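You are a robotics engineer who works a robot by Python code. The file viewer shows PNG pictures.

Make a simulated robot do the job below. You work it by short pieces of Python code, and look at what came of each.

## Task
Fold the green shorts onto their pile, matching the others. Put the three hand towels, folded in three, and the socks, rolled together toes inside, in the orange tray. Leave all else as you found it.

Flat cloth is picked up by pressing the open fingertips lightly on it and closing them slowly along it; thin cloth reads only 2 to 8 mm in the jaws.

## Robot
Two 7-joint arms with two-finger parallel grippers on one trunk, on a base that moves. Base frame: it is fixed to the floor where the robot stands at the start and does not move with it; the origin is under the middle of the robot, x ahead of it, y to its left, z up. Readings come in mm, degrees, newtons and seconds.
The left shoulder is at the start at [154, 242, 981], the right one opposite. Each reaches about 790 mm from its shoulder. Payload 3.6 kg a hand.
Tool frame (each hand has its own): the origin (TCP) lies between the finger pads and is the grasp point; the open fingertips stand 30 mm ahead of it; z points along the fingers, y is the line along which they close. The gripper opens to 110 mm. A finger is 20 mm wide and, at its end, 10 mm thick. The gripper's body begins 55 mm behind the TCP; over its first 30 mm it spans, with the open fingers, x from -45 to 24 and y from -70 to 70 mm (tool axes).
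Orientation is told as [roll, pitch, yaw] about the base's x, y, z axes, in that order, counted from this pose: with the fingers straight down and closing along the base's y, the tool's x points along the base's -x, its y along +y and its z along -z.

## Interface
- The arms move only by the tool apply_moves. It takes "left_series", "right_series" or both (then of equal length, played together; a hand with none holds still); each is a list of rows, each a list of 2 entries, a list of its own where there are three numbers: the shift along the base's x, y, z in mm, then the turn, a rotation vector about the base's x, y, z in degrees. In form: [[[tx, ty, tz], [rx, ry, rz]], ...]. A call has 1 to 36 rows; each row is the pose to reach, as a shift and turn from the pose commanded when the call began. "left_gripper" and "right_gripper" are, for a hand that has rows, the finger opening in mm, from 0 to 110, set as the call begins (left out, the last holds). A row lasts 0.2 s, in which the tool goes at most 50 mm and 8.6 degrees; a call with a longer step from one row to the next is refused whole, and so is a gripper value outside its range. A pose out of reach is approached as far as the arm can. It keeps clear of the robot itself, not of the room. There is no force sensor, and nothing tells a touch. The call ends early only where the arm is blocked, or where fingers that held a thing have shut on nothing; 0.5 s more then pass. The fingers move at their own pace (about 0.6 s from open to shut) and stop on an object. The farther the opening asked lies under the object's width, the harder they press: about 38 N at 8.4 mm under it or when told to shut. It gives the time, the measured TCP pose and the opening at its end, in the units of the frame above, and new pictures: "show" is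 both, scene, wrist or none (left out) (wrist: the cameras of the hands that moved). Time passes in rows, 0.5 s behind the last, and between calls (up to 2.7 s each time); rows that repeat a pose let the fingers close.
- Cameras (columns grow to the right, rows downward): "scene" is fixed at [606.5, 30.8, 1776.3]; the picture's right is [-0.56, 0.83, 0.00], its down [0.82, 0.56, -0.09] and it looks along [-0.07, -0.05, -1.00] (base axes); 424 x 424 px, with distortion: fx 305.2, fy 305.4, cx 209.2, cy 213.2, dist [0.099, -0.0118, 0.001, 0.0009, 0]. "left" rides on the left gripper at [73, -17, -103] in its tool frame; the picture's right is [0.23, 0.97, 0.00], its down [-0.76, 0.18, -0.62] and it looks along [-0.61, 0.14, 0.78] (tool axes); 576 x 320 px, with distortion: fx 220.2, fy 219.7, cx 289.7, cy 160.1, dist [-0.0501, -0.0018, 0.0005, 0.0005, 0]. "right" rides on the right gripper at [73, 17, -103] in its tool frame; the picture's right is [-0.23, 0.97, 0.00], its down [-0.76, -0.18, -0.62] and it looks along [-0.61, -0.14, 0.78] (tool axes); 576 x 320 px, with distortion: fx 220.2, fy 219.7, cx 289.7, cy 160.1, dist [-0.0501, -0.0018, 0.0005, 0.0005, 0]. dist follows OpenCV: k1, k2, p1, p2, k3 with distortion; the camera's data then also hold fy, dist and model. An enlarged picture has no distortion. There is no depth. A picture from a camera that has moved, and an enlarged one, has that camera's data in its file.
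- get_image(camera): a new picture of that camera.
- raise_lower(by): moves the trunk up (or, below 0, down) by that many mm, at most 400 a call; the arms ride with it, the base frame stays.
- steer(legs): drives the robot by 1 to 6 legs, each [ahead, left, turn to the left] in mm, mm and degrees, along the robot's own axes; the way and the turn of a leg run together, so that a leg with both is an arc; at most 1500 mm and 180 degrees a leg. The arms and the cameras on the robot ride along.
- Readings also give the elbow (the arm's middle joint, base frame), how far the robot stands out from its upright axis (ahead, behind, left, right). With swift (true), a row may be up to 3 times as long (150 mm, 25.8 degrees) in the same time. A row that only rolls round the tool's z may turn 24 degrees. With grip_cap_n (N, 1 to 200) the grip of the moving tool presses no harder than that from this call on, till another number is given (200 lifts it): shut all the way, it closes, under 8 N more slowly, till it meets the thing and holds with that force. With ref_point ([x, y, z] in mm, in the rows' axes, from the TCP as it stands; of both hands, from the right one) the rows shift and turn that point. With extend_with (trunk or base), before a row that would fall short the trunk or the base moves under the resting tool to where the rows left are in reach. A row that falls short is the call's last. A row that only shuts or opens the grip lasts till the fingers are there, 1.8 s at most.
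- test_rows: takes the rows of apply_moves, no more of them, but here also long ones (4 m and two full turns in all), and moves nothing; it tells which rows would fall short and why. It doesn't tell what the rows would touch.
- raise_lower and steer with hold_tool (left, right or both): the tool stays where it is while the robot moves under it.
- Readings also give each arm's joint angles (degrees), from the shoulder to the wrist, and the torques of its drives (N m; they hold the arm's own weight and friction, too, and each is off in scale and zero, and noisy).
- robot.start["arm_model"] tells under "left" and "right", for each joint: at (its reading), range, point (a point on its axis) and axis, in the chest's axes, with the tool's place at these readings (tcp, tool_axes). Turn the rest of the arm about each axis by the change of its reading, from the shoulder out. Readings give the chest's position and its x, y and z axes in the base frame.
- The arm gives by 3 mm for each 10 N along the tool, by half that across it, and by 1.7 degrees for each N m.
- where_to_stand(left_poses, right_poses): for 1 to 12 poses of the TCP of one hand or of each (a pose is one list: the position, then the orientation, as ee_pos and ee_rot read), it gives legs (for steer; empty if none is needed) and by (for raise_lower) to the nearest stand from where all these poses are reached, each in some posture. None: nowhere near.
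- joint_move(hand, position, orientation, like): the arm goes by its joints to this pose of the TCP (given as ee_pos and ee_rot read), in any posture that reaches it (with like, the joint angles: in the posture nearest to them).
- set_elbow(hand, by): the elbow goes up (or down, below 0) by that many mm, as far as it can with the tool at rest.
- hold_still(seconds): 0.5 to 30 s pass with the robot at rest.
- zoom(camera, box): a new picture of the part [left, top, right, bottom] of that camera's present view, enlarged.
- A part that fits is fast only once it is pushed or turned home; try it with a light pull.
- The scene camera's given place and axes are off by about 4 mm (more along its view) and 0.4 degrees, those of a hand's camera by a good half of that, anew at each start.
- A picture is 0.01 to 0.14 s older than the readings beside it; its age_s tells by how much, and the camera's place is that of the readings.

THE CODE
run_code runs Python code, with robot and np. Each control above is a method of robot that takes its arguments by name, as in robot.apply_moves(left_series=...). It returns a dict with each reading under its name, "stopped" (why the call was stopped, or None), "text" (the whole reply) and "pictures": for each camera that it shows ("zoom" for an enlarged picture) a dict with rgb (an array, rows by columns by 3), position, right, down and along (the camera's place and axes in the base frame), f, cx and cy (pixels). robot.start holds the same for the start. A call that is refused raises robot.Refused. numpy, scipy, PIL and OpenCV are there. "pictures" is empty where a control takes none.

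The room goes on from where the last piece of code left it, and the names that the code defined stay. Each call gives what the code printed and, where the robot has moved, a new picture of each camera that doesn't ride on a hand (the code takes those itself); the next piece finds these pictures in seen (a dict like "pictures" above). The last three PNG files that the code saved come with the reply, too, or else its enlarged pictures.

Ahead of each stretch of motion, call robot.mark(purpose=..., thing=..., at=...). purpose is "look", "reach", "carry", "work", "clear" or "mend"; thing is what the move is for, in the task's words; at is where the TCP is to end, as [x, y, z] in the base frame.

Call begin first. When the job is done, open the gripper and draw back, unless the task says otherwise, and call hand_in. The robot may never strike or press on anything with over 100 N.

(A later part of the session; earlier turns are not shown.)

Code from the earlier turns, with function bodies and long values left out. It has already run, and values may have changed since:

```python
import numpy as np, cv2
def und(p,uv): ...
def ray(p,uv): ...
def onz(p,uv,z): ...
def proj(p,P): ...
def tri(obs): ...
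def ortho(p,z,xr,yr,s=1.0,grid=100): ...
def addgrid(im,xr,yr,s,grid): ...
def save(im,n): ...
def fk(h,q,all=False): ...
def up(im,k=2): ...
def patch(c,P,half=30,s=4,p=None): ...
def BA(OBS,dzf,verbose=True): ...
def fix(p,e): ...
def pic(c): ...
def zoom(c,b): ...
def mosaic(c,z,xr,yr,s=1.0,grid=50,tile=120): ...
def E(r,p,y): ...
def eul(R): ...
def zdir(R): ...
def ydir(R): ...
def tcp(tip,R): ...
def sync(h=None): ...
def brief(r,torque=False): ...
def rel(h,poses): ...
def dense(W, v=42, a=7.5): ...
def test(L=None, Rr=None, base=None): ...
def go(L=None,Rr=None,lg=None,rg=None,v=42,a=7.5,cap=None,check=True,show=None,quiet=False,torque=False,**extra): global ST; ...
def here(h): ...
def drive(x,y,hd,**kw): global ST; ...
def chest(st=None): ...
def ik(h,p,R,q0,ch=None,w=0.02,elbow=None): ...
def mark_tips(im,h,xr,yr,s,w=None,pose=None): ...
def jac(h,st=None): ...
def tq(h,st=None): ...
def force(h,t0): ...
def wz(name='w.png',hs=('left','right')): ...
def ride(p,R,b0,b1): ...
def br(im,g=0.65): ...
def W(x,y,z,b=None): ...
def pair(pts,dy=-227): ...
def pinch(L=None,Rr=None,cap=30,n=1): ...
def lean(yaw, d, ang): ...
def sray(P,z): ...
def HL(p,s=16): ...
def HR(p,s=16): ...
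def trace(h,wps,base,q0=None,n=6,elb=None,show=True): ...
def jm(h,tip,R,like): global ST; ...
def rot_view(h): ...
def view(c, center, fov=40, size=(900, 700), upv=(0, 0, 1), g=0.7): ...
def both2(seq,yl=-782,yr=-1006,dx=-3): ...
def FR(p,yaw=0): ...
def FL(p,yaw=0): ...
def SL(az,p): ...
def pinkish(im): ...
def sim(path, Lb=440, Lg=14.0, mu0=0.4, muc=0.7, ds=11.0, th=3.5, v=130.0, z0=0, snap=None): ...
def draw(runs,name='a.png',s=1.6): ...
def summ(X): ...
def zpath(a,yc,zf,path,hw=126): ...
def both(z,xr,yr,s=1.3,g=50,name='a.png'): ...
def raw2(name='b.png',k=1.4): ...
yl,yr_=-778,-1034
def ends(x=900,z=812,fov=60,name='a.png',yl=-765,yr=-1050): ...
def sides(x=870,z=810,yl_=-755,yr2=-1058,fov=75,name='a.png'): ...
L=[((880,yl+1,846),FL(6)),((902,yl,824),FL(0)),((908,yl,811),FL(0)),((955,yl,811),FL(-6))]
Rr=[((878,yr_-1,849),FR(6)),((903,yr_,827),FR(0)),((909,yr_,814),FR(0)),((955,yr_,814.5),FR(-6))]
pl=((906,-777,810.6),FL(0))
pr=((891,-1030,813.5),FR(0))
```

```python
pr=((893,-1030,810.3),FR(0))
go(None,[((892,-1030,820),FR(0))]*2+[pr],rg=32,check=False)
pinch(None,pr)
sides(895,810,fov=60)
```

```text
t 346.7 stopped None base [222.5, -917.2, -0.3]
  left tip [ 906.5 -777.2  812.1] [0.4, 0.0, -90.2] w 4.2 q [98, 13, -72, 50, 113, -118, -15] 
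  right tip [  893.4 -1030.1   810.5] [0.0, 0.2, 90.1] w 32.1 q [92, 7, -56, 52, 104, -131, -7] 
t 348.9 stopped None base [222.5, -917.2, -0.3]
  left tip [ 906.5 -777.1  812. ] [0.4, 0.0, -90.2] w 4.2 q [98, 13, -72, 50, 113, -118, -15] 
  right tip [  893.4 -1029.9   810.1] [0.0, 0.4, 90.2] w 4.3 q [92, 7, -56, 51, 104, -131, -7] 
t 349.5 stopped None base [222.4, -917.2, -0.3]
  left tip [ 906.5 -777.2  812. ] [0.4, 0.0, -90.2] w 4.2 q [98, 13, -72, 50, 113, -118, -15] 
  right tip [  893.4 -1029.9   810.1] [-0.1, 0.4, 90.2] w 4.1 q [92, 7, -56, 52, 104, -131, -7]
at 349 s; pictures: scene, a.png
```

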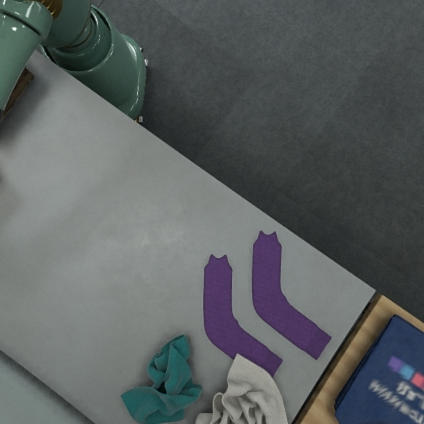

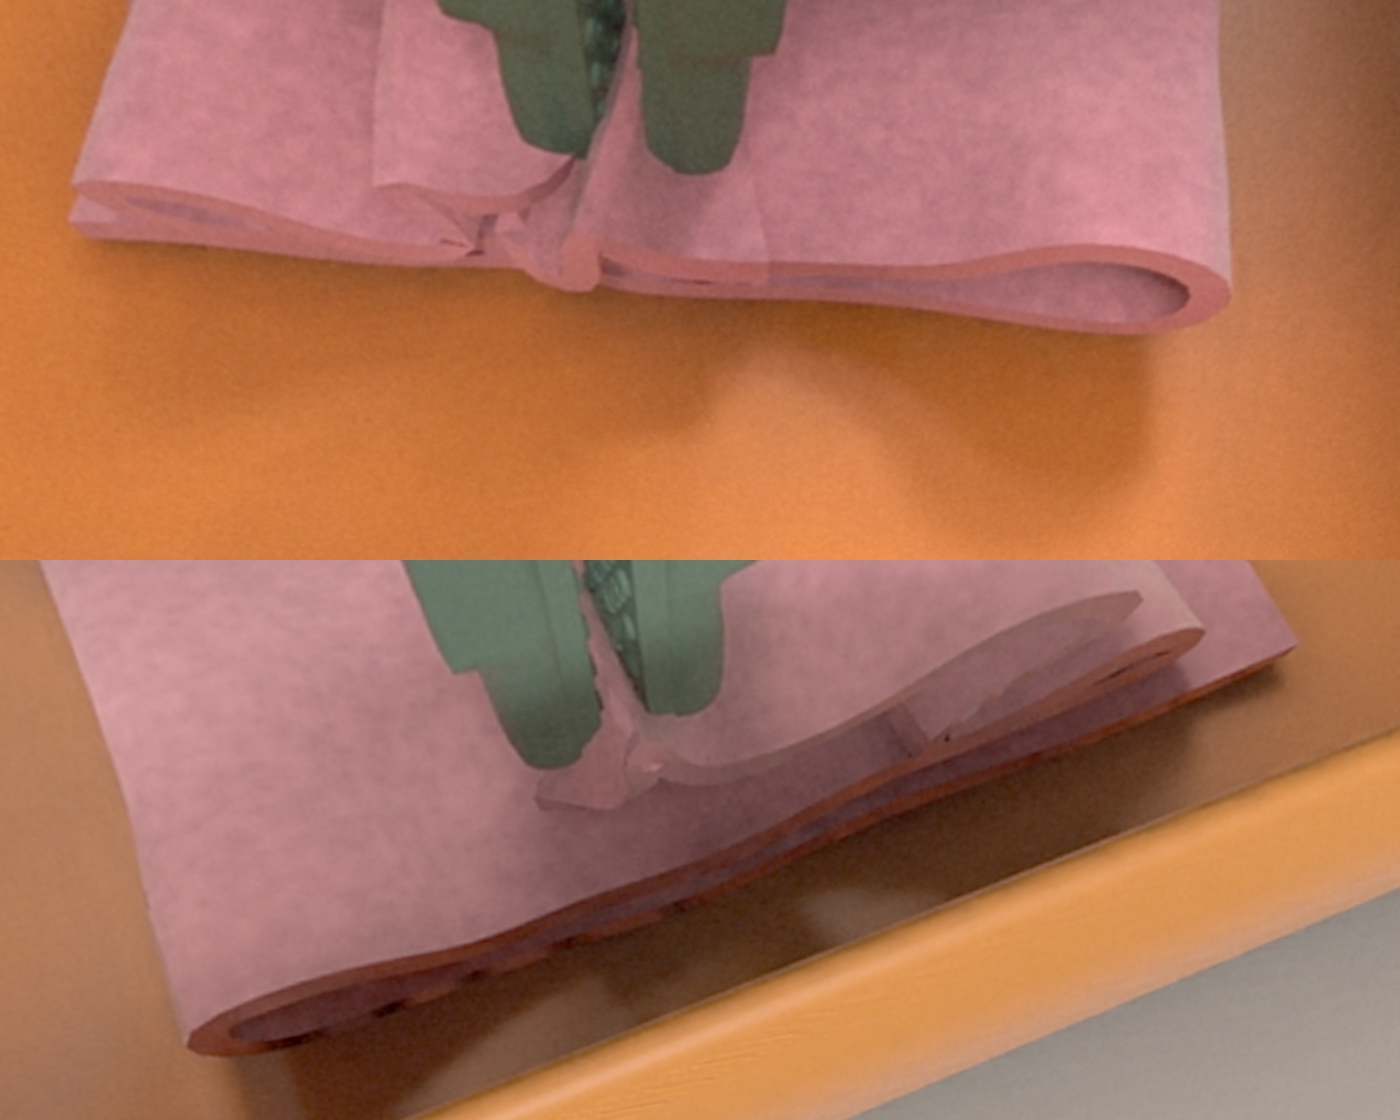

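```python
runs=[]
for w4,w5 in(((190,160,-35),(22,24,-8)),((175,150,-30),(22,24,-8)),((160,140,-25),(22,24,-8))):
    p=[(147,475,-60),(-22,333,-50),w4,w5]
    s=sim(p,Lb=470); runs.append(s); print(summ(s[-1]))
draw(runs,'a.png',1.2)
```

```text
{'E': 158, 'C1': -6, 'C2': 153, 'tip': 22, 'top': 15}
{'E': 158, 'C1': -13, 'C2': 144, 'tip': 22, 'top': 17}
{'E': 157, 'C1': -18, 'C2': 134, 'tip': 22, 'top': 16}
at 349 s; pictures: a.png
```

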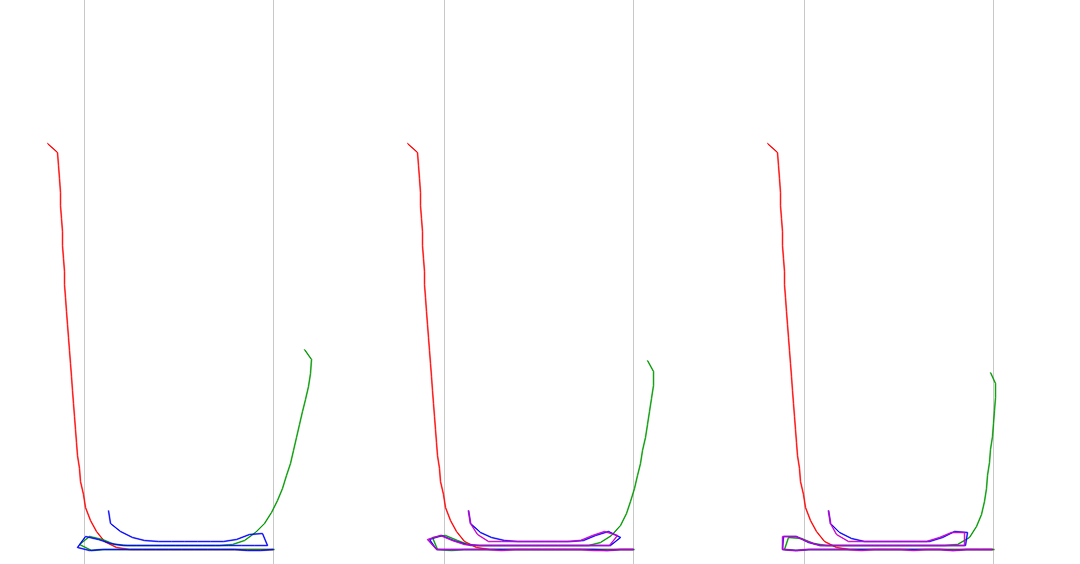

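```python
go([((930,-778,880),FL(-10)),((1020,-778,958),FL(-34))],[((920,-1034,880),FR(-10)),((1014,-1036,960),FR(-34))],v=26)
both(808,(780,1100),(-1100,-720),2.0); raw2()
```

```text
t 351.5 stopped None base [222.4, -917.2, -0.3]
  left tip [1020.4 -778.2  957. ] [33.8, 0.2, -90.3] w 3.9 q [108, 12, -68, 50, 85, -95, -26] 
  right tip [ 1014.5 -1035.9   958. ] [-34.0, 0.2, 90.2] w 3.9 q [103, 6, -54, 49, 74, -102, -26]
at 352 s; pictures: scene, a.png, b.png
```

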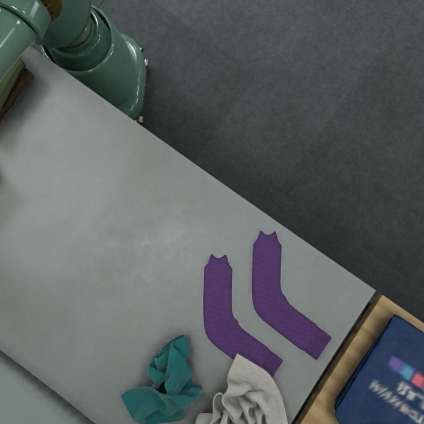

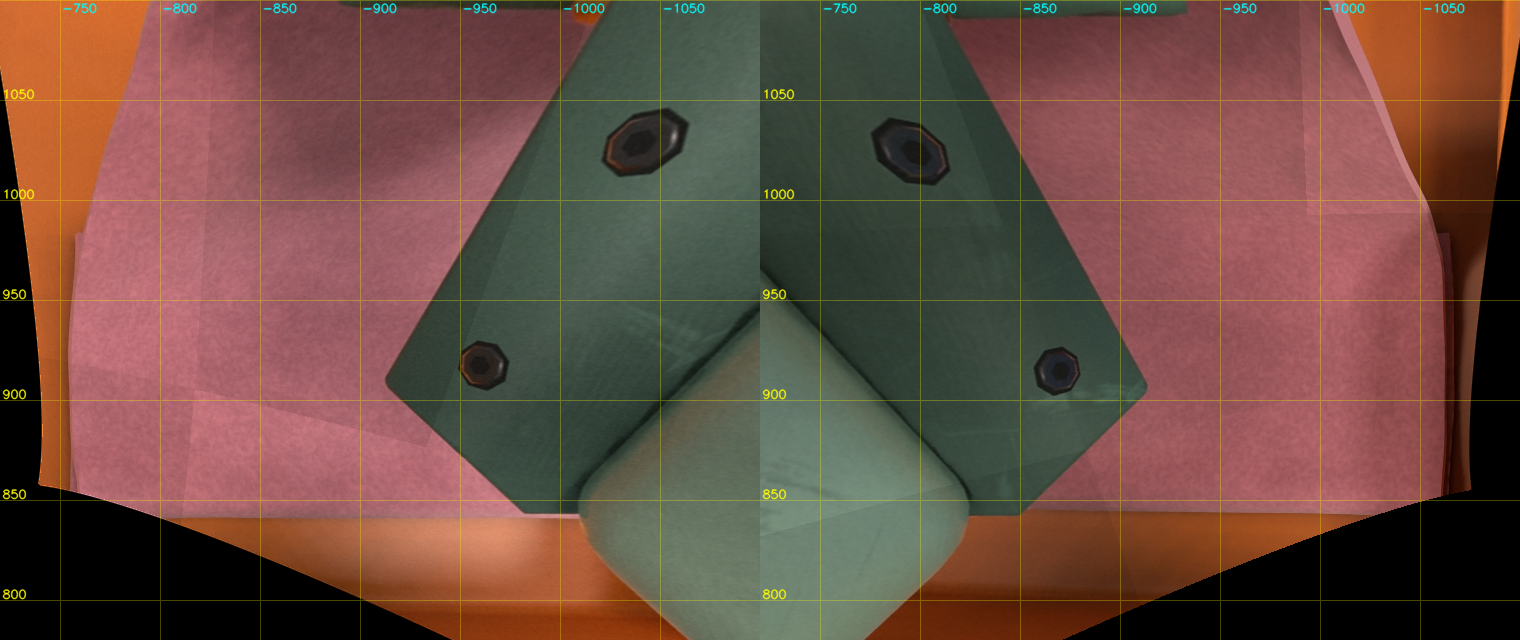

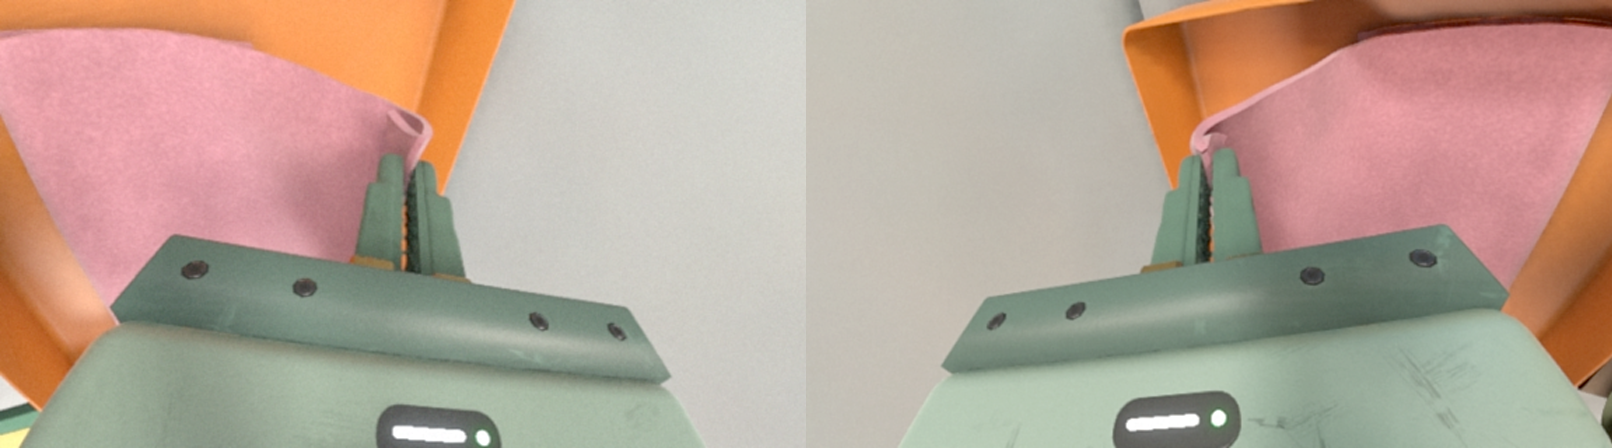

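```python
go([((862,-778,838),FL(-4))],[((858,-1036,838),FR(-4))],v=24)
both(812,(800,1040),(-1100,-720),2.0,name='b.png'); sides(900,812,fov=70)
```

```text
t 354.7 stopped None base [222.5, -917.2, -0.3]
  left tip [ 862.  -777.9  837.2] [4.6, 0.1, -89.9] w 3.9 q [100, 24, -76, 76, 118, -118, 0] 
  right tip [  858.  -1036.2   836. ] [-4.4, 0.3, 90.3] w 3.9 q [91, 17, -60, 74, 113, -135, 8]
at 355 s; pictures: scene, b.png, a.png
```

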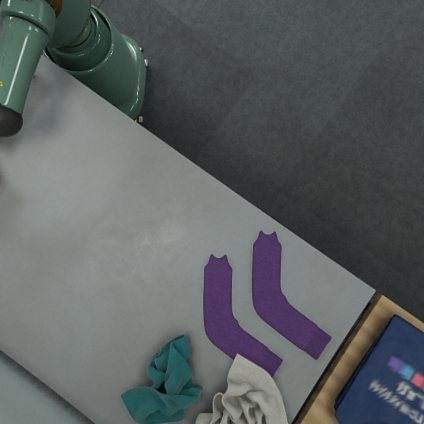

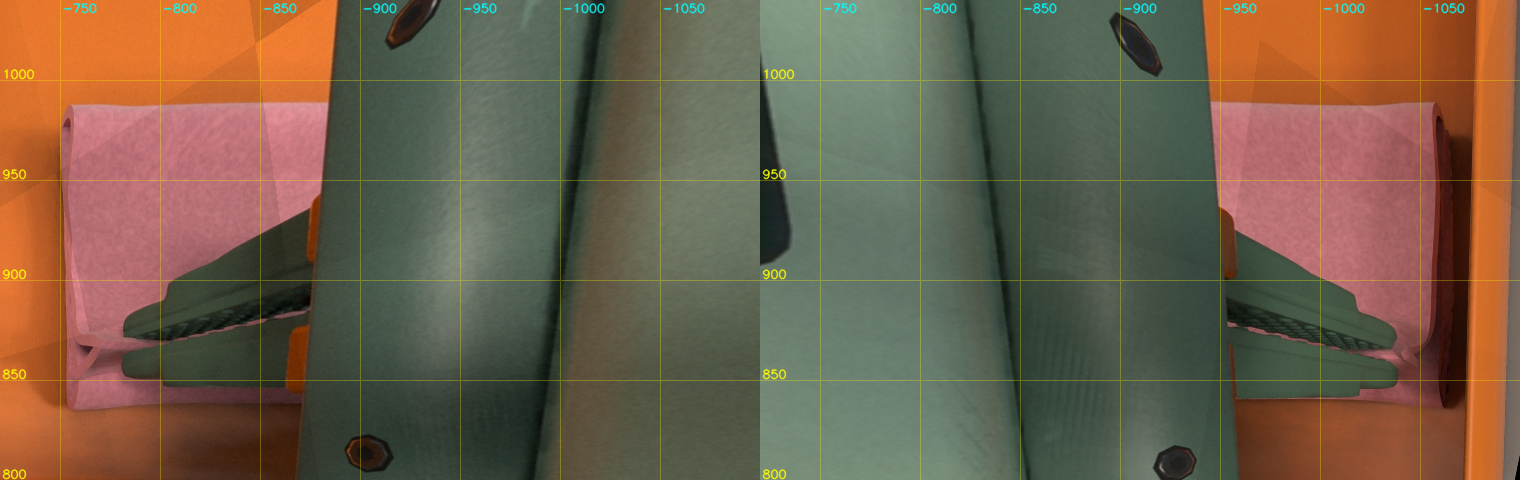

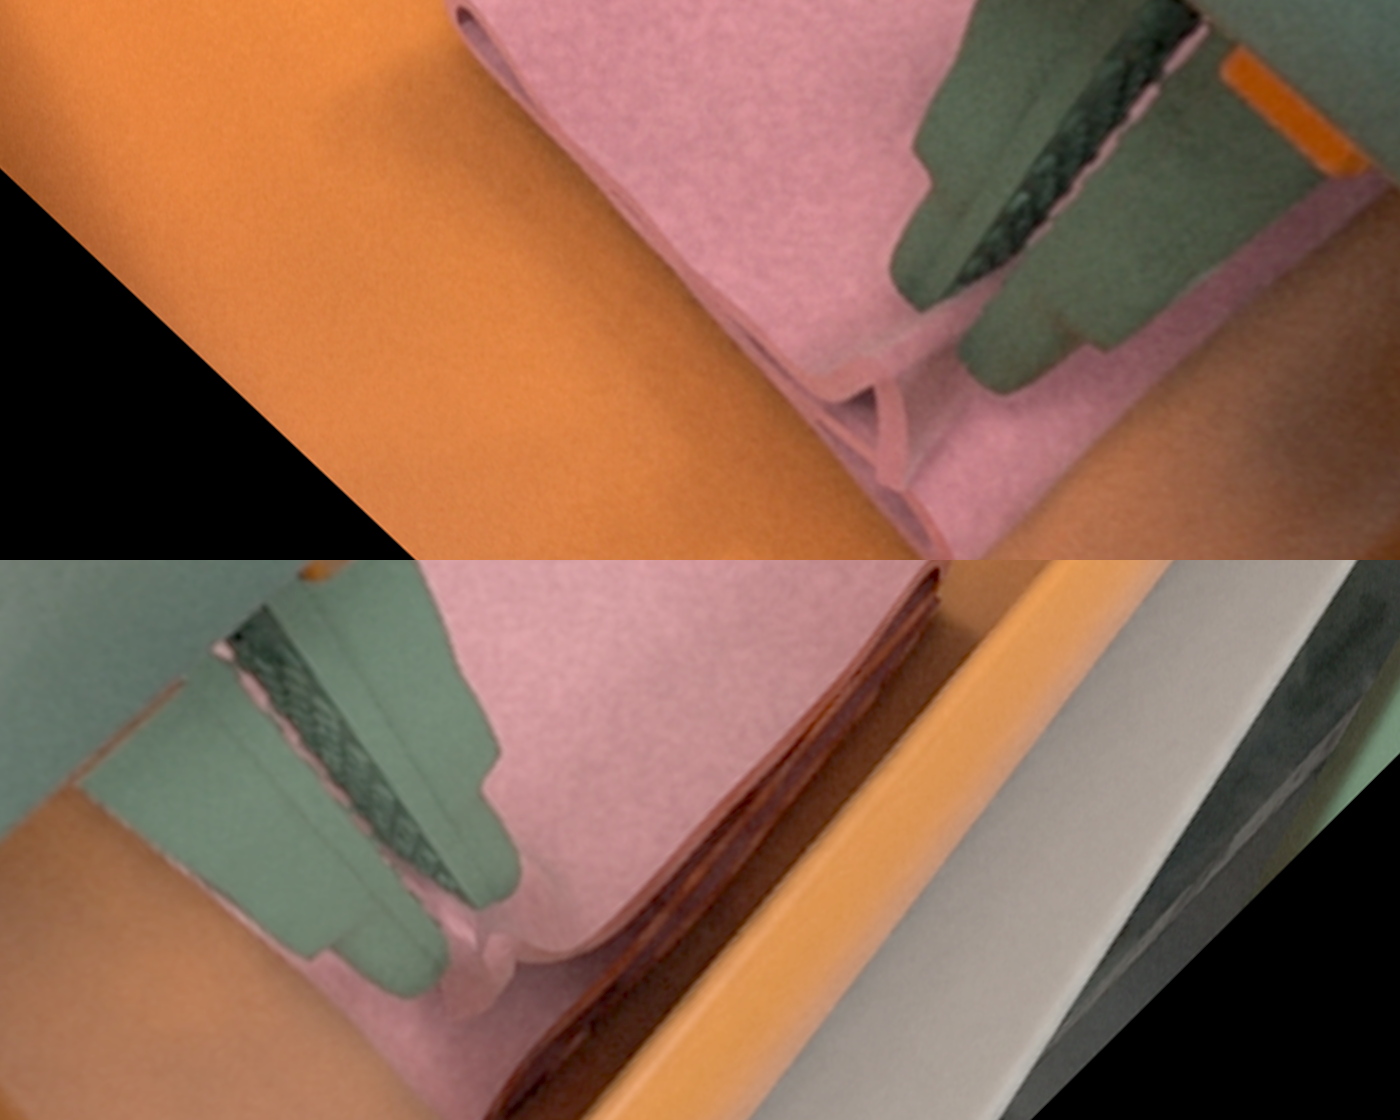

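```python
go([((858,-777,854),FL(2))],[((856,-1037,846),FR(0))],v=12,check=False)
v1=view('left',(862,-757,830),50,(800,700),upv=(0,0,1),g=0.8); v2=view('right',(862,-1056,830),50,(800,700),upv=(0,0,1),g=0.7); save(np.hstack([v1['rgb'],v2['rgb']]),'a.png')
```

```text
t 355.6 stopped None base [222.4, -917.2, -0.3]
  left tip [ 858.7 -777.4  853. ] [-1.8, 0.0, -90.0] w 3.9 q [104, 21, -78, 68, 128, -124, 0] 
  right tip [  856.9 -1036.    844.4] [-0.6, 0.2, 90.3] w 3.9 q [93, 15, -61, 69, 119, -138, 8]
at 356 s; pictures: scene, a.png
```

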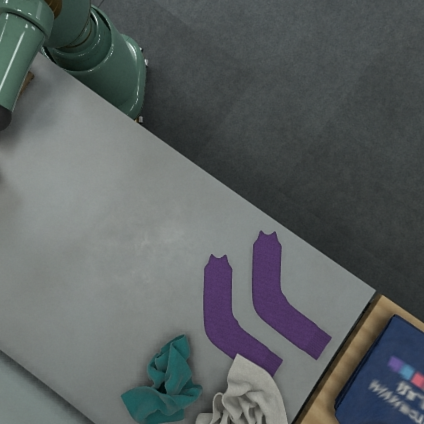

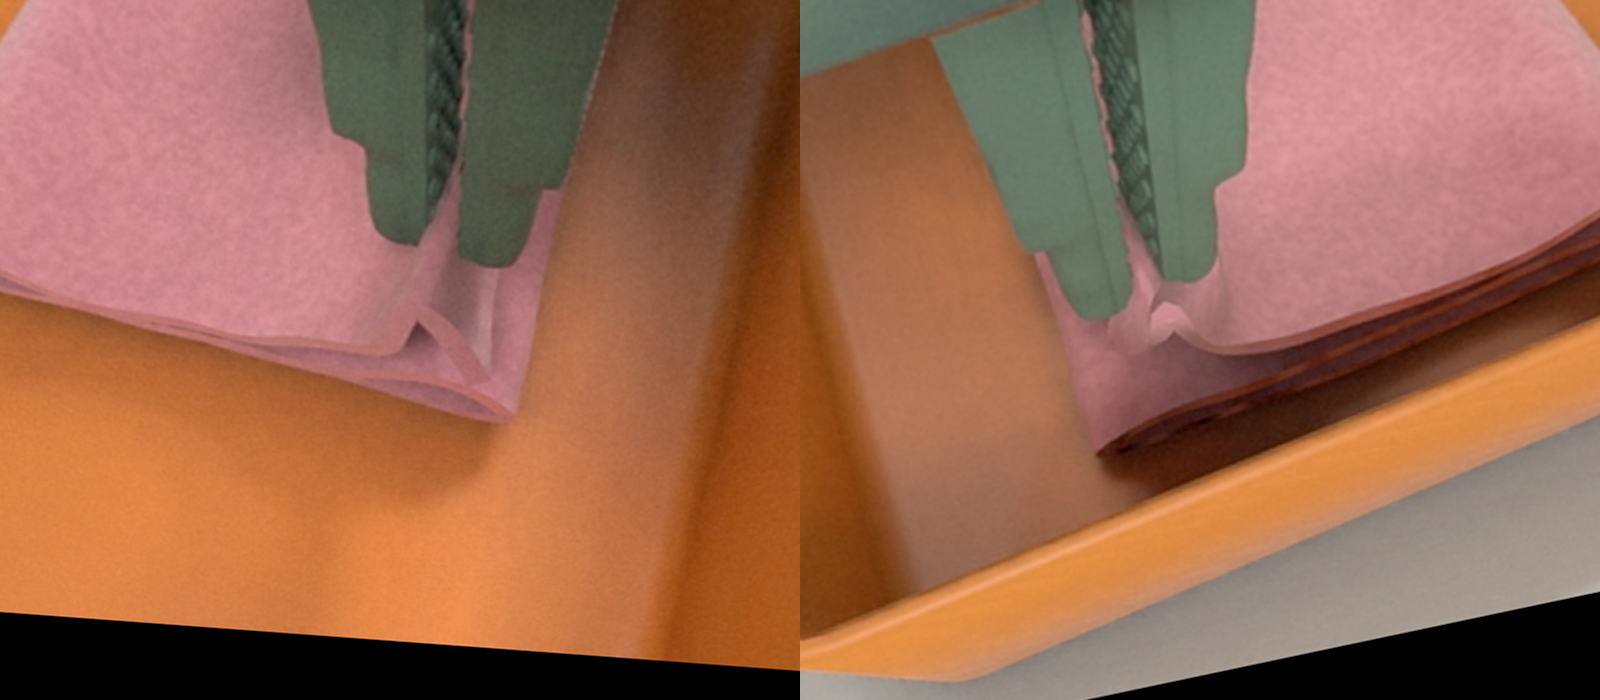

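```python
go([((868,-778,836),FL(0))],[((864,-1036,834),FR(0))],v=14,check=False)
robot.mark(purpose='clear',thing='pink hand towel',at=[840,-905,1000])
go([((868,-778,838),FL(0))]*2+[((866,-778,865),FL(-3)),((850,-778,975),FL(-14))],[((864,-1036,836),FR(0))]*2+[((862,-1036,863),FR(-3)),((850,-1036,975),FR(-14))],lg=46,rg=46,v=40)
both(813,(780,1060),(-1120,-700),1.8); sides(905,812,fov=42,name='b.png')
```

```text
t 356.5 stopped None base [222.4, -917.2, -0.3]
  left tip [ 868.5 -778.2  834.9] [0.4, 0.1, -89.9] w 3.9 q [101, 21, -77, 68, 122, -121, -2] 
  right tip [  864.2 -1035.7   832.3] [-0.2, 0.5, 90.3] w 3.9 q [92, 14, -60, 66, 116, -136, 5] 
t 358.1 stopped None base [222.4, -917.2, -0.3]
  left tip [ 850.3 -777.6  973.7] [14.3, 0.1, -89.9] w 45.6 q [116, 28, -77, 85, 128, -125, 10] 
  right tip [  850.3 -1036.1   972.6] [-14.0, 0.4, 90.2] w 45.6 q [107, 20, -63, 82, 128, -141, 20]
at 358 s; pictures: scene, a.png, b.png
```

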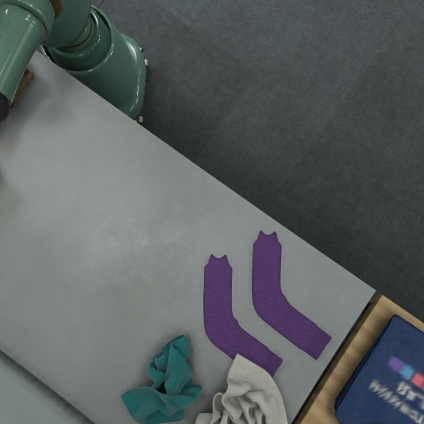

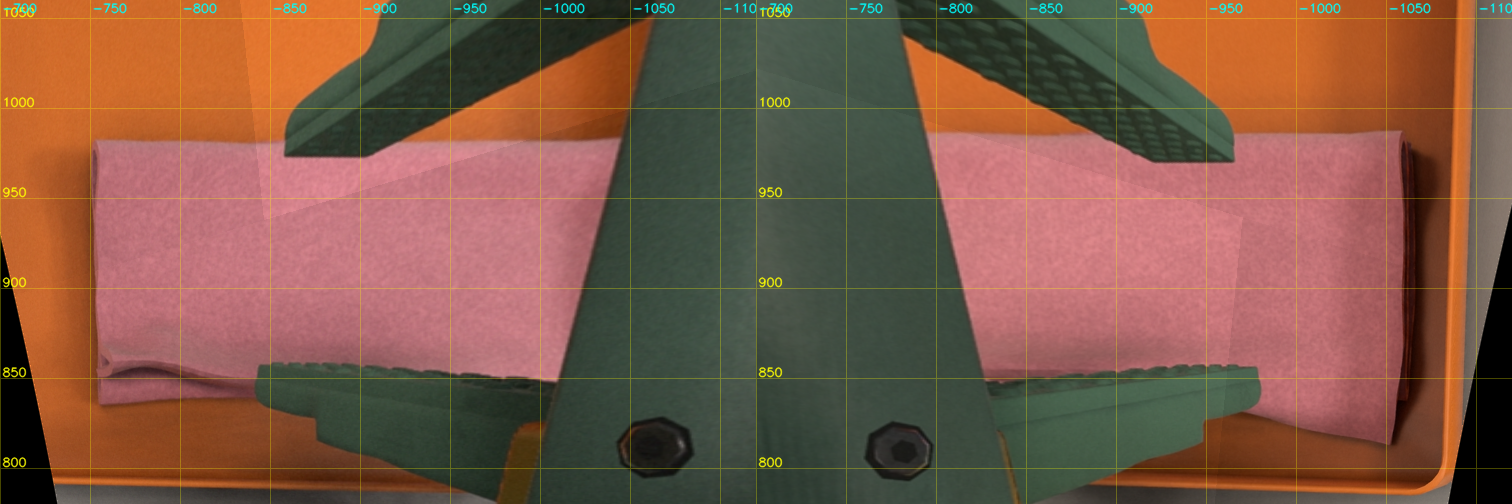

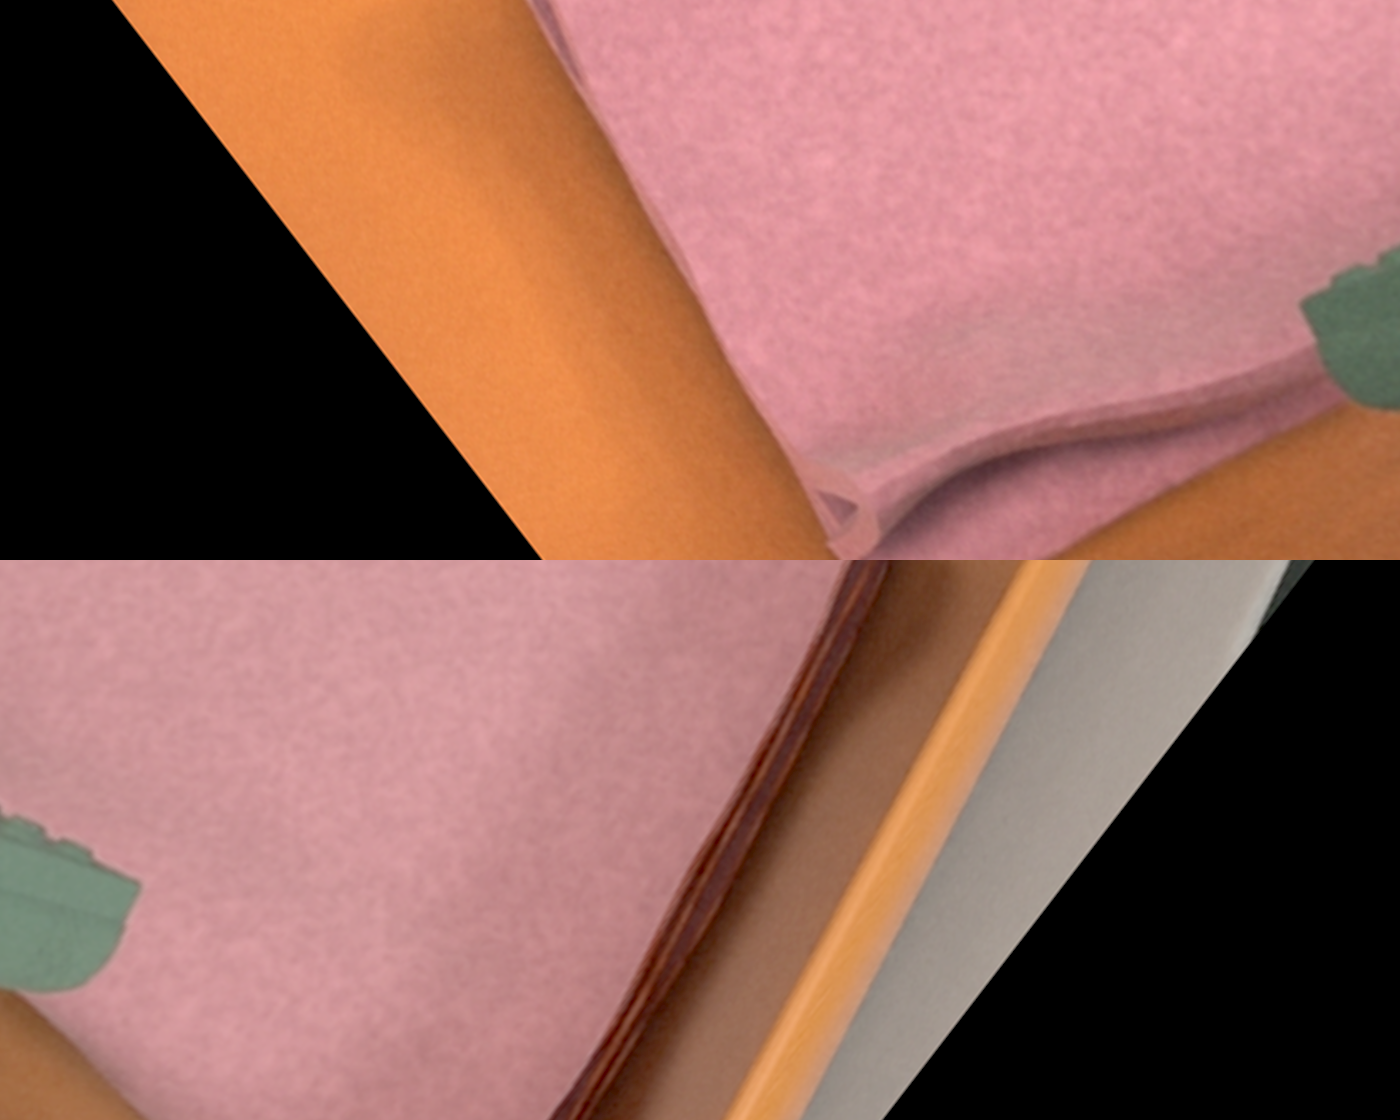

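```python
v1=view('left',(860,-800,815),40,(900,600),upv=(1,0,0),g=0.8); v2=view('right',(860,-850,815),30,(700,600),upv=(1,0,0),g=0.8); save(np.hstack([v1['rgb'],v2['rgb']]),'a.png')
```

```text
at 358 s; pictures: a.png
```

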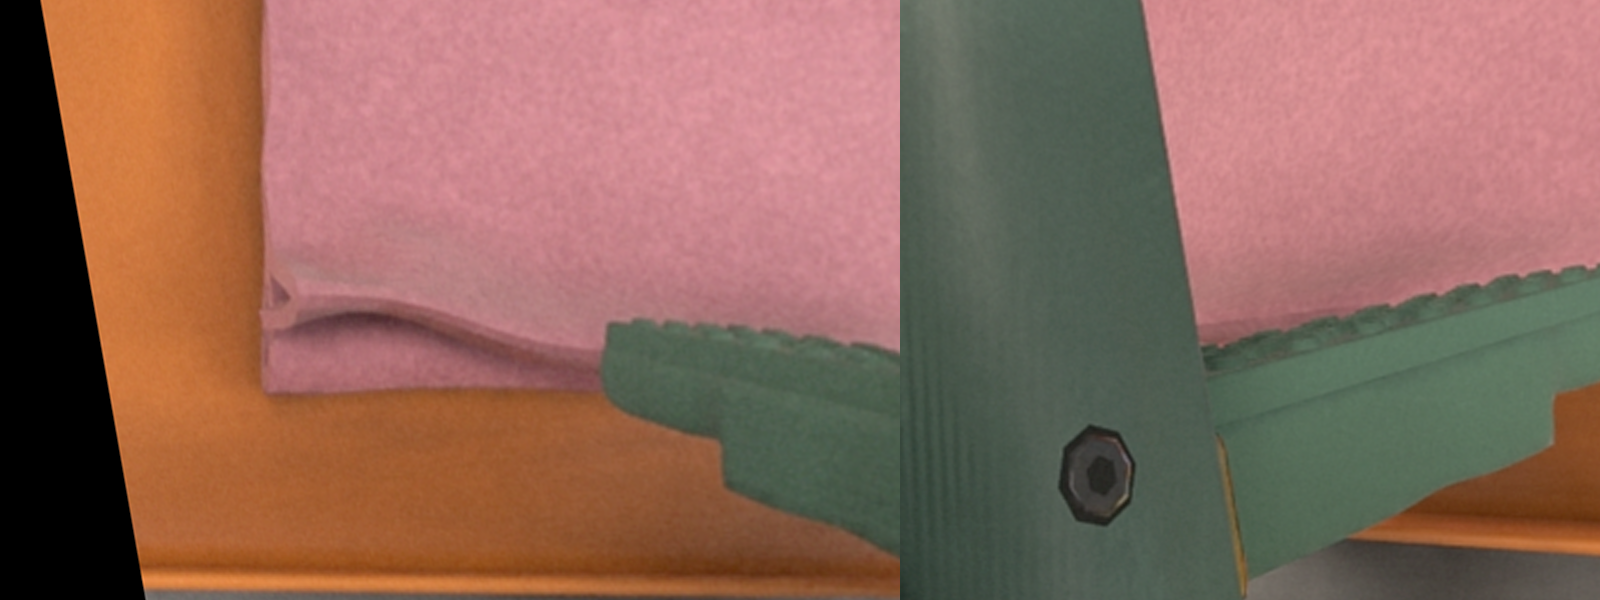

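```python
robot.mark(purpose='mend',thing='pink hand towel, curled corner',at=[858,-790,846])
go([((857,-790,860),FL(-2)),((858,-790,816.5),FL(0),25)],None,lg=36)
go([((858,-790,816.5),FL(0))],None,lg=0,cap=15,check=False)
go([((858,-790,816.5),FL(0)),((852,-790,846),FL(4))],None,v=16,check=False)
v1=view('left',(855,-770,828),55,(900,700),upv=(0,0,1),g=0.8); save(v1['rgb'],'a.png')
```

```text
t 359.5 stopped None base [222.5, -917.2, -0.3]
  left tip [ 858.2 -789.9  815.1] [0.1, 0.1, -90.0] w 37.7 q [99, 21, -78, 70, 120, -118, -2] 
  right tip [  850.4 -1036.1   972.7] [-14.0, 0.4, 90.2] w 45.6 q [107, 20, -63, 82, 128, -141, 19] 
t 361.6 stopped None base [222.5, -917.2, -0.3]
  left tip [ 858.1 -789.8  815.5] [-0.2, 0.1, -90.0] w 4.6 q [100, 21, -78, 70, 120, -118, -2] 
  right tip [  850.5 -1036.1   972.5] [-14.0, 0.4, 90.2] w 45.6 q [107, 20, -63, 82, 128, -141, 19] 
t 362.7 stopped None base [222.4, -917.2, -0.3]
  left tip [ 852.4 -790.7  845.2] [-4.0, 0.2, -90.0] w 5.2 q [104, 19, -80, 66, 130, -124, 1] 
  right tip [  850.5 -1036.1   972.4] [-14.0, 0.4, 90.2] w 45.6 q [107, 20, -63, 82, 128, -141, 19]
at 363 s; pictures: scene, a.png
```

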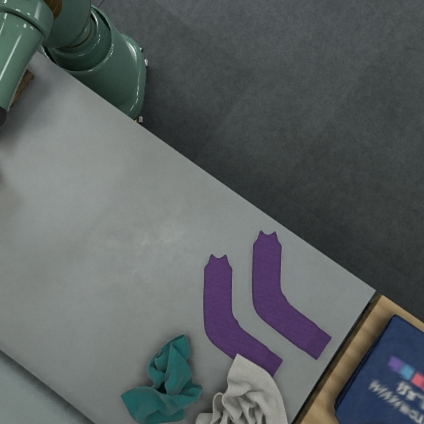

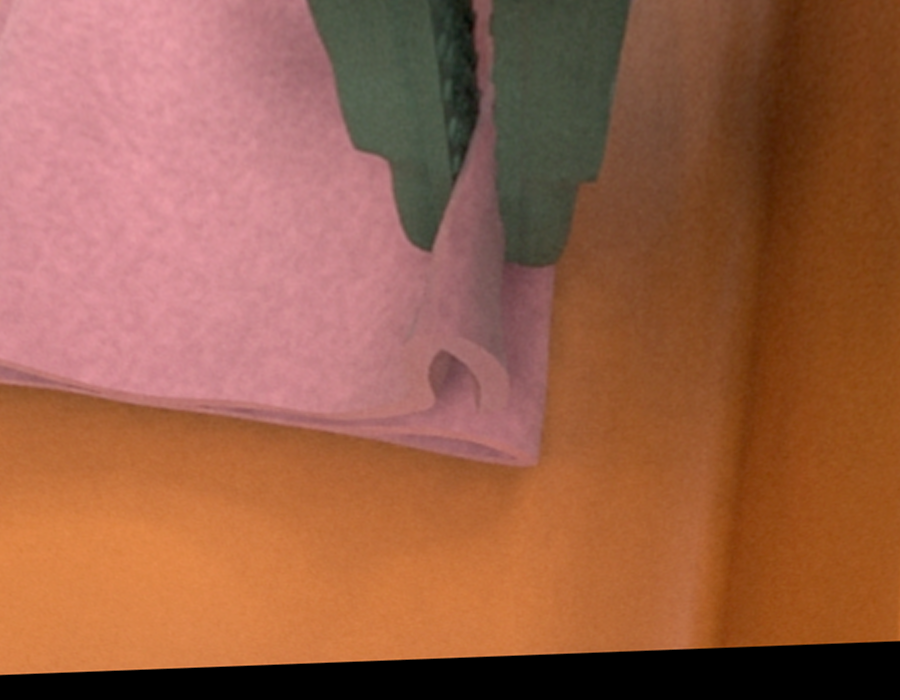

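```python
go([((837,-790,842),FL(10))],None,v=16,check=False)
go([((838,-790,846),FL(10)),((843,-790,866),FL(8)),((880,-779,975),FL(-14))],None,lg=22,v=40,cap=30)
save(mosaic('left',813,(780,1030),(-1060,-700),2.5),'a.png')
```

```text
t 363.5 stopped None base [222.5, -917.2, -0.3]
  left tip [ 837.2 -789.8  841.1] [-10.0, -0.2, -90.0] w 5.2 q [104, 18, -82, 64, 137, -128, 2] 
  right tip [  850.4 -1036.    972.6] [-14.0, 0.4, 90.2] w 45.6 q [107, 20, -63, 82, 128, -141, 19] 
t 365.0 stopped None base [222.4, -917.2, -0.3]
  left tip [ 880.  -778.9  974. ] [14.0, 0.2, -89.9] w 22.3 q [115, 24, -76, 75, 125, -124, 4] 
  right tip [  850.5 -1036.2   972.3] [-14.0, 0.4, 90.2] w 45.6 q [107, 20, -63, 82, 128, -141, 19]
at 365 s; pictures: scene, a.png
```

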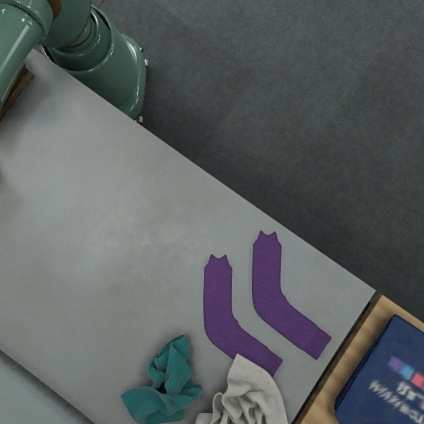

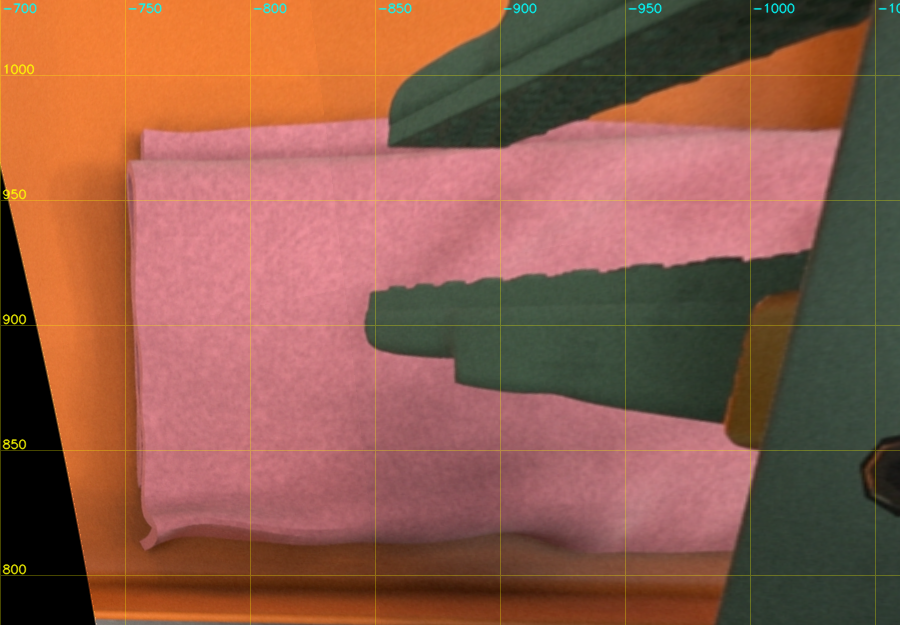

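```python
save(mosaic('scene',803,(800,1200),(0,540),2.7,50),'a.png')
```

```text
at 365 s; pictures: a.png
```

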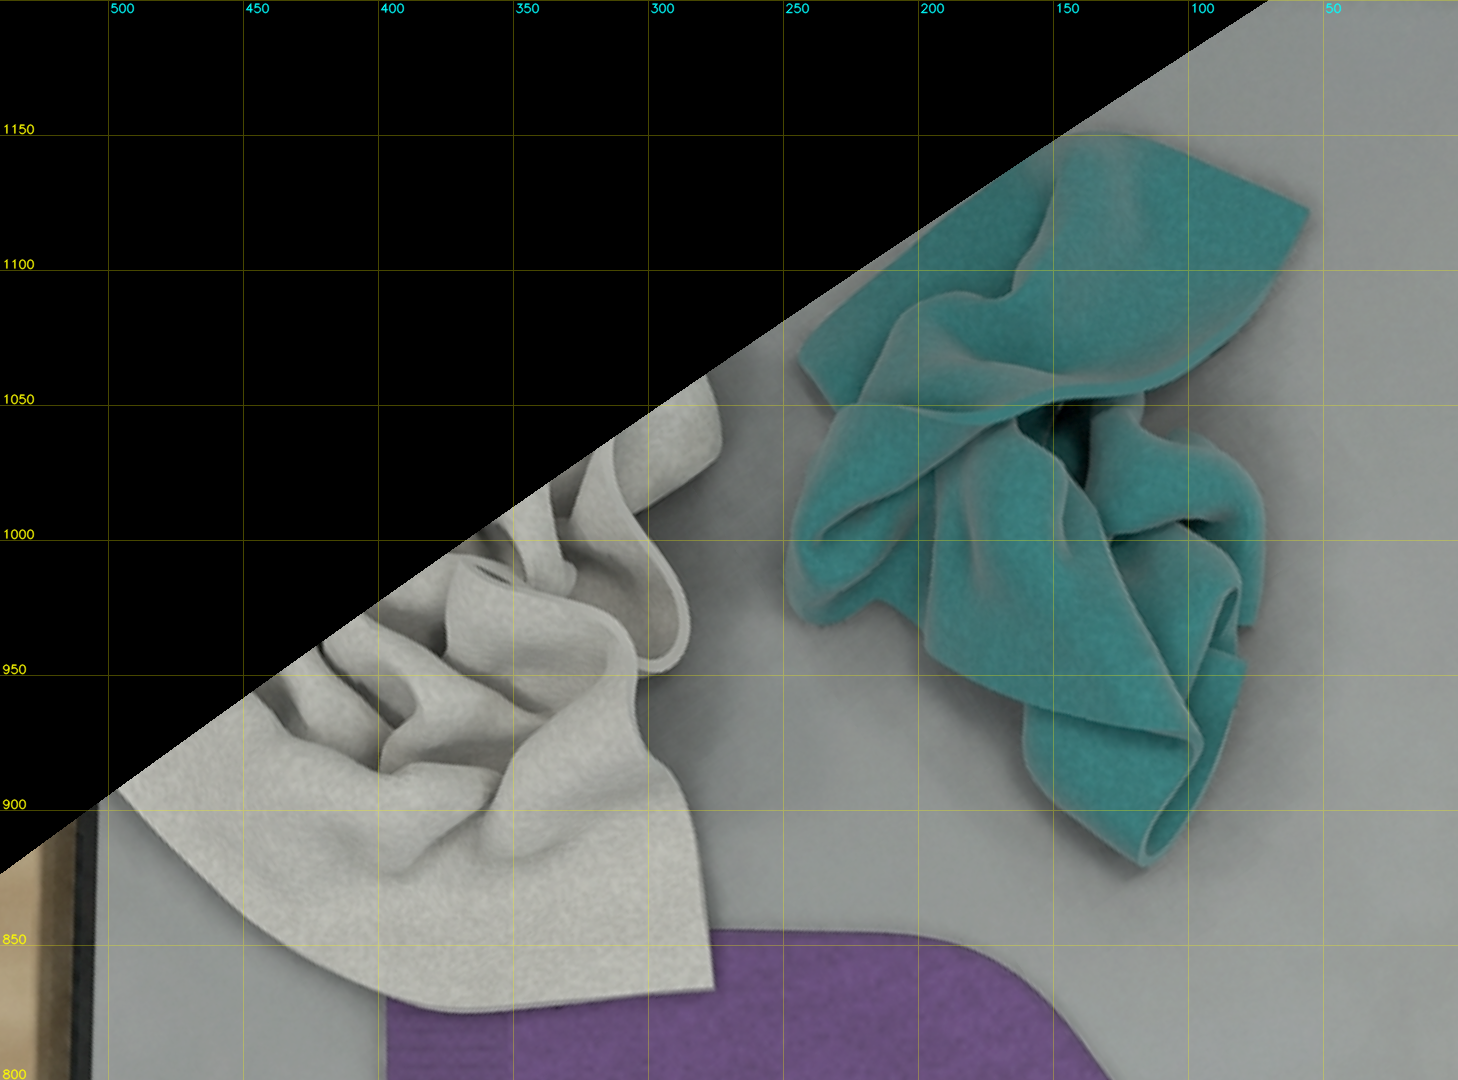

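```python
robot.mark(purpose='reach',thing='teal hand towel',at=[945,145,850])
drive(216,-100,0)
save(np.hstack([mosaic('left',820,(800,1200),(-50,350),1.8,50),mosaic('scene',820,(800,1200),(-50,350),1.8,50)]),'a.png')
```

```text
t 369.5 stopped None base [213.1, -105.5, -0.3]
  left tip [874.4  32.3 974.1] [13.9, 0.2, -89.6] w 22.3 q [115, 24, -76, 75, 125, -124, 4] 
  right tip [ 845.6 -224.7  972.9] [-14.0, 0.4, 90.5] w 45.6 q [107, 20, -63, 82, 128, -141, 19]
at 370 s; pictures: scene, a.png
```

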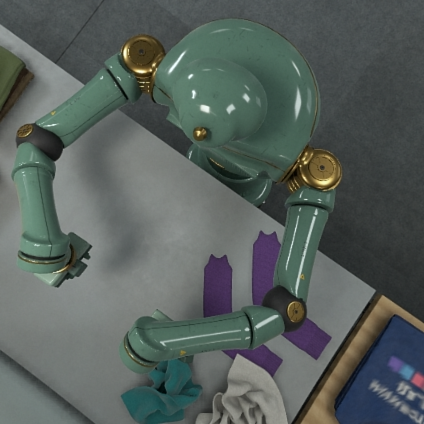

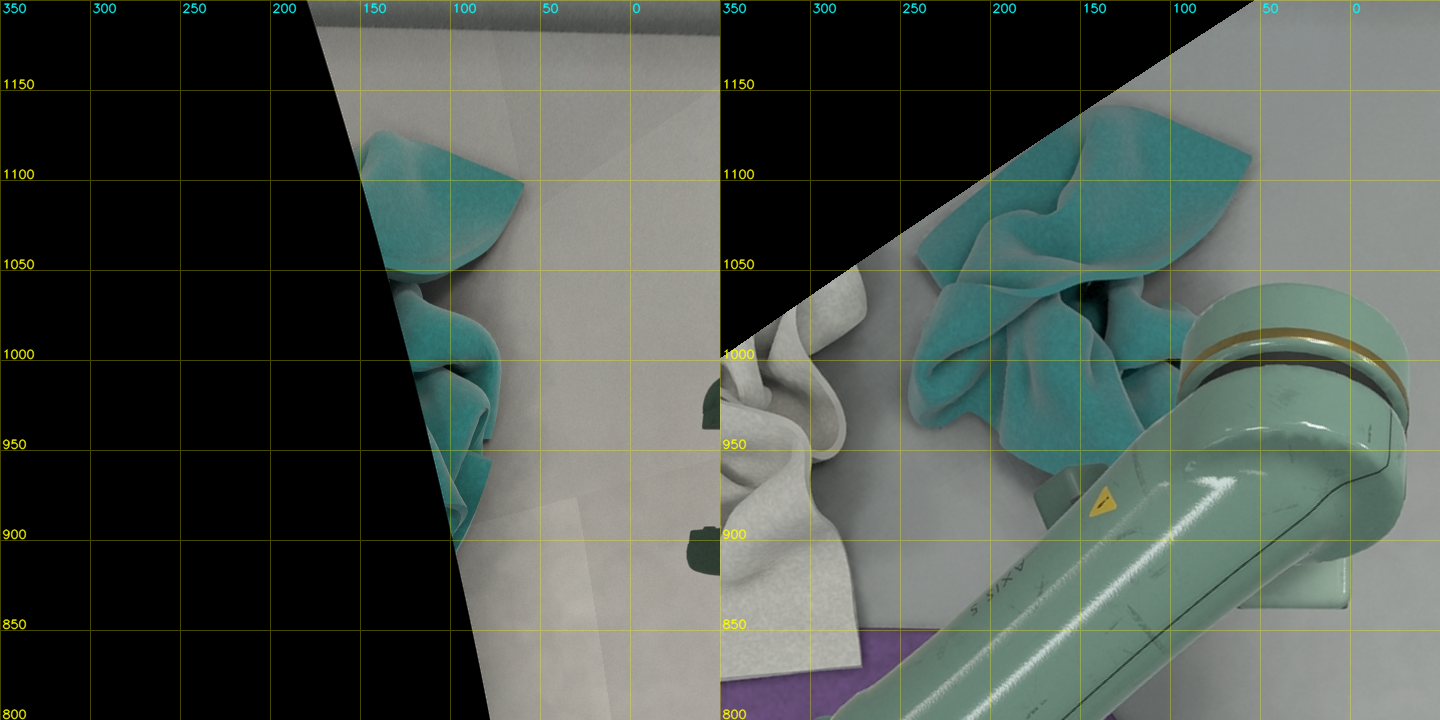

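```python
g=(958,140,816)
L=[((950,135,905),FL(-13)),(g,FL(-12),25)]
Rr=[((800,-330,975),FR(-10))]
print(test(L+[((800,-70,825),FL(-5)),((640,-130,825),FL(0))],Rr))
go(L,Rr,lg=76)
go([(g,FL(-12))],None,lg=0,cap=25,check=False)
go([(g,FL(-12))]*2,None,check=False)
raw2()
```

```text
every row is in reach
t 371.7 stopped None base [213.0, -105.5, -0.3]
  left tip [957.1 139.1 820.1] [12.0, -0.1, -90.2] w 75.5 q [98, 22, -68, 48, 100, -104, -35] 
  right tip [ 799.3 -329.9  975.2] [-10.1, -0.2, 89.9] w 45.6 q [110, 40, -67, 95, 139, -139, 16] 
t 374.6 stopped None base [213.1, -105.5, -0.3]
  left tip [957.3 139.8 819.1] [12.5, -0.1, -90.1] w 23.7 q [97, 23, -68, 49, 99, -104, -34] 
  right tip [ 799.4 -329.6  975.5] [-10.1, -0.2, 89.9] w 45.6 q [110, 40, -67, 95, 139, -139, 16] 
t 375.1 stopped None base [213.1, -105.5, -0.3]
  left tip [957.3 140.2 819.1] [12.0, -0.1, -90.1] w 23.1 q [98, 22, -68, 48, 99, -104, -35] 
  right tip [ 799.4 -329.9  975.5] [-10.1, -0.2, 89.9] w 45.6 q [110, 40, -67, 95, 139, -139, 16]
at 375 s; pictures: scene, b.png
```

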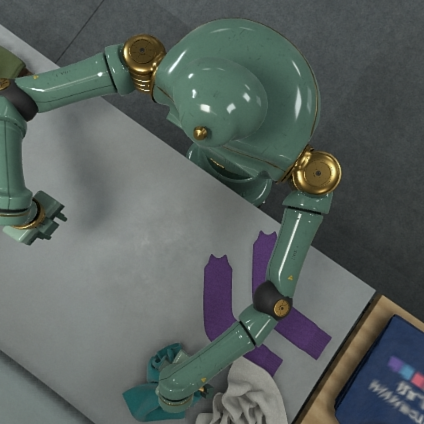

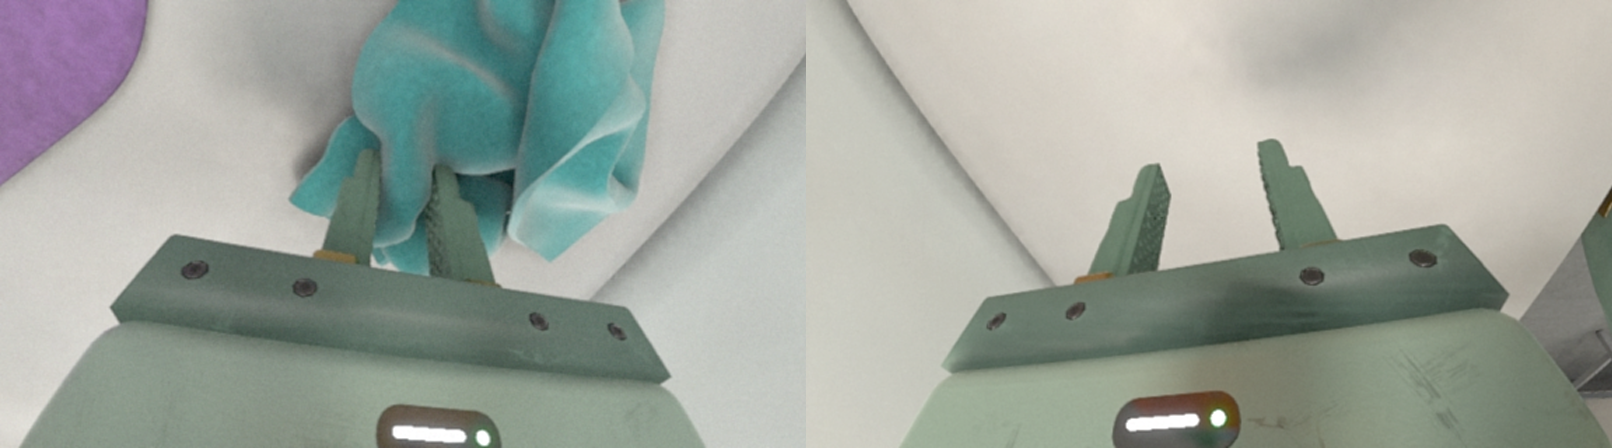

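```python
robot.mark(purpose='carry',thing='teal hand towel',at=[620,-140,855])
go([((935,40,828),FL(-10)),((880,-70,828),FL(-6)),((800,-125,828),FL(-2)),((615,-140,824),FL(0))],[((800,-380,975),FR(-10))],v=40)
robot.mark(purpose='clear',thing='teal hand towel',at=[700,10,1000])
go([((615,-140,828),FL(0)),((615,-140,850),FL(0)),((625,-110,910),FL(0)),((720,20,985),FL(0))],[((800,-380,975),FR(-10))]*3+[((760,-300,985),FR(0))],lg=70,cap=30)
both(803,(520,1000),(-360,120),1.55)
```

```text
t 378.6 stopped None base [213.1, -105.5, -0.3]
  left tip [ 613.8 -139.3  825.5] [0.7, -0.1, -89.9] w 20.6 q [106, 8, -90, 112, 125, -111, 50] 
  right tip [ 800.  -379.7  974.9] [-10.0, -0.1, 89.9] w 45.6 q [110, 47, -67, 95, 139, -138, 9] 
t 380.9 stopped None base [213.0, -105.5, -0.3]
  left tip [719.3  20.8 984.9] [-0.2, 0.0, -89.8] w 70.1 q [124, 32, -82, 101, 155, -130, 29] 
  right tip [ 759.5 -299.4  985.3] [0.0, 0.3, 89.9] w 45.6 q [122, 38, -82, 94, 154, -136, 20]
at 381 s; pictures: scene, a.png
```

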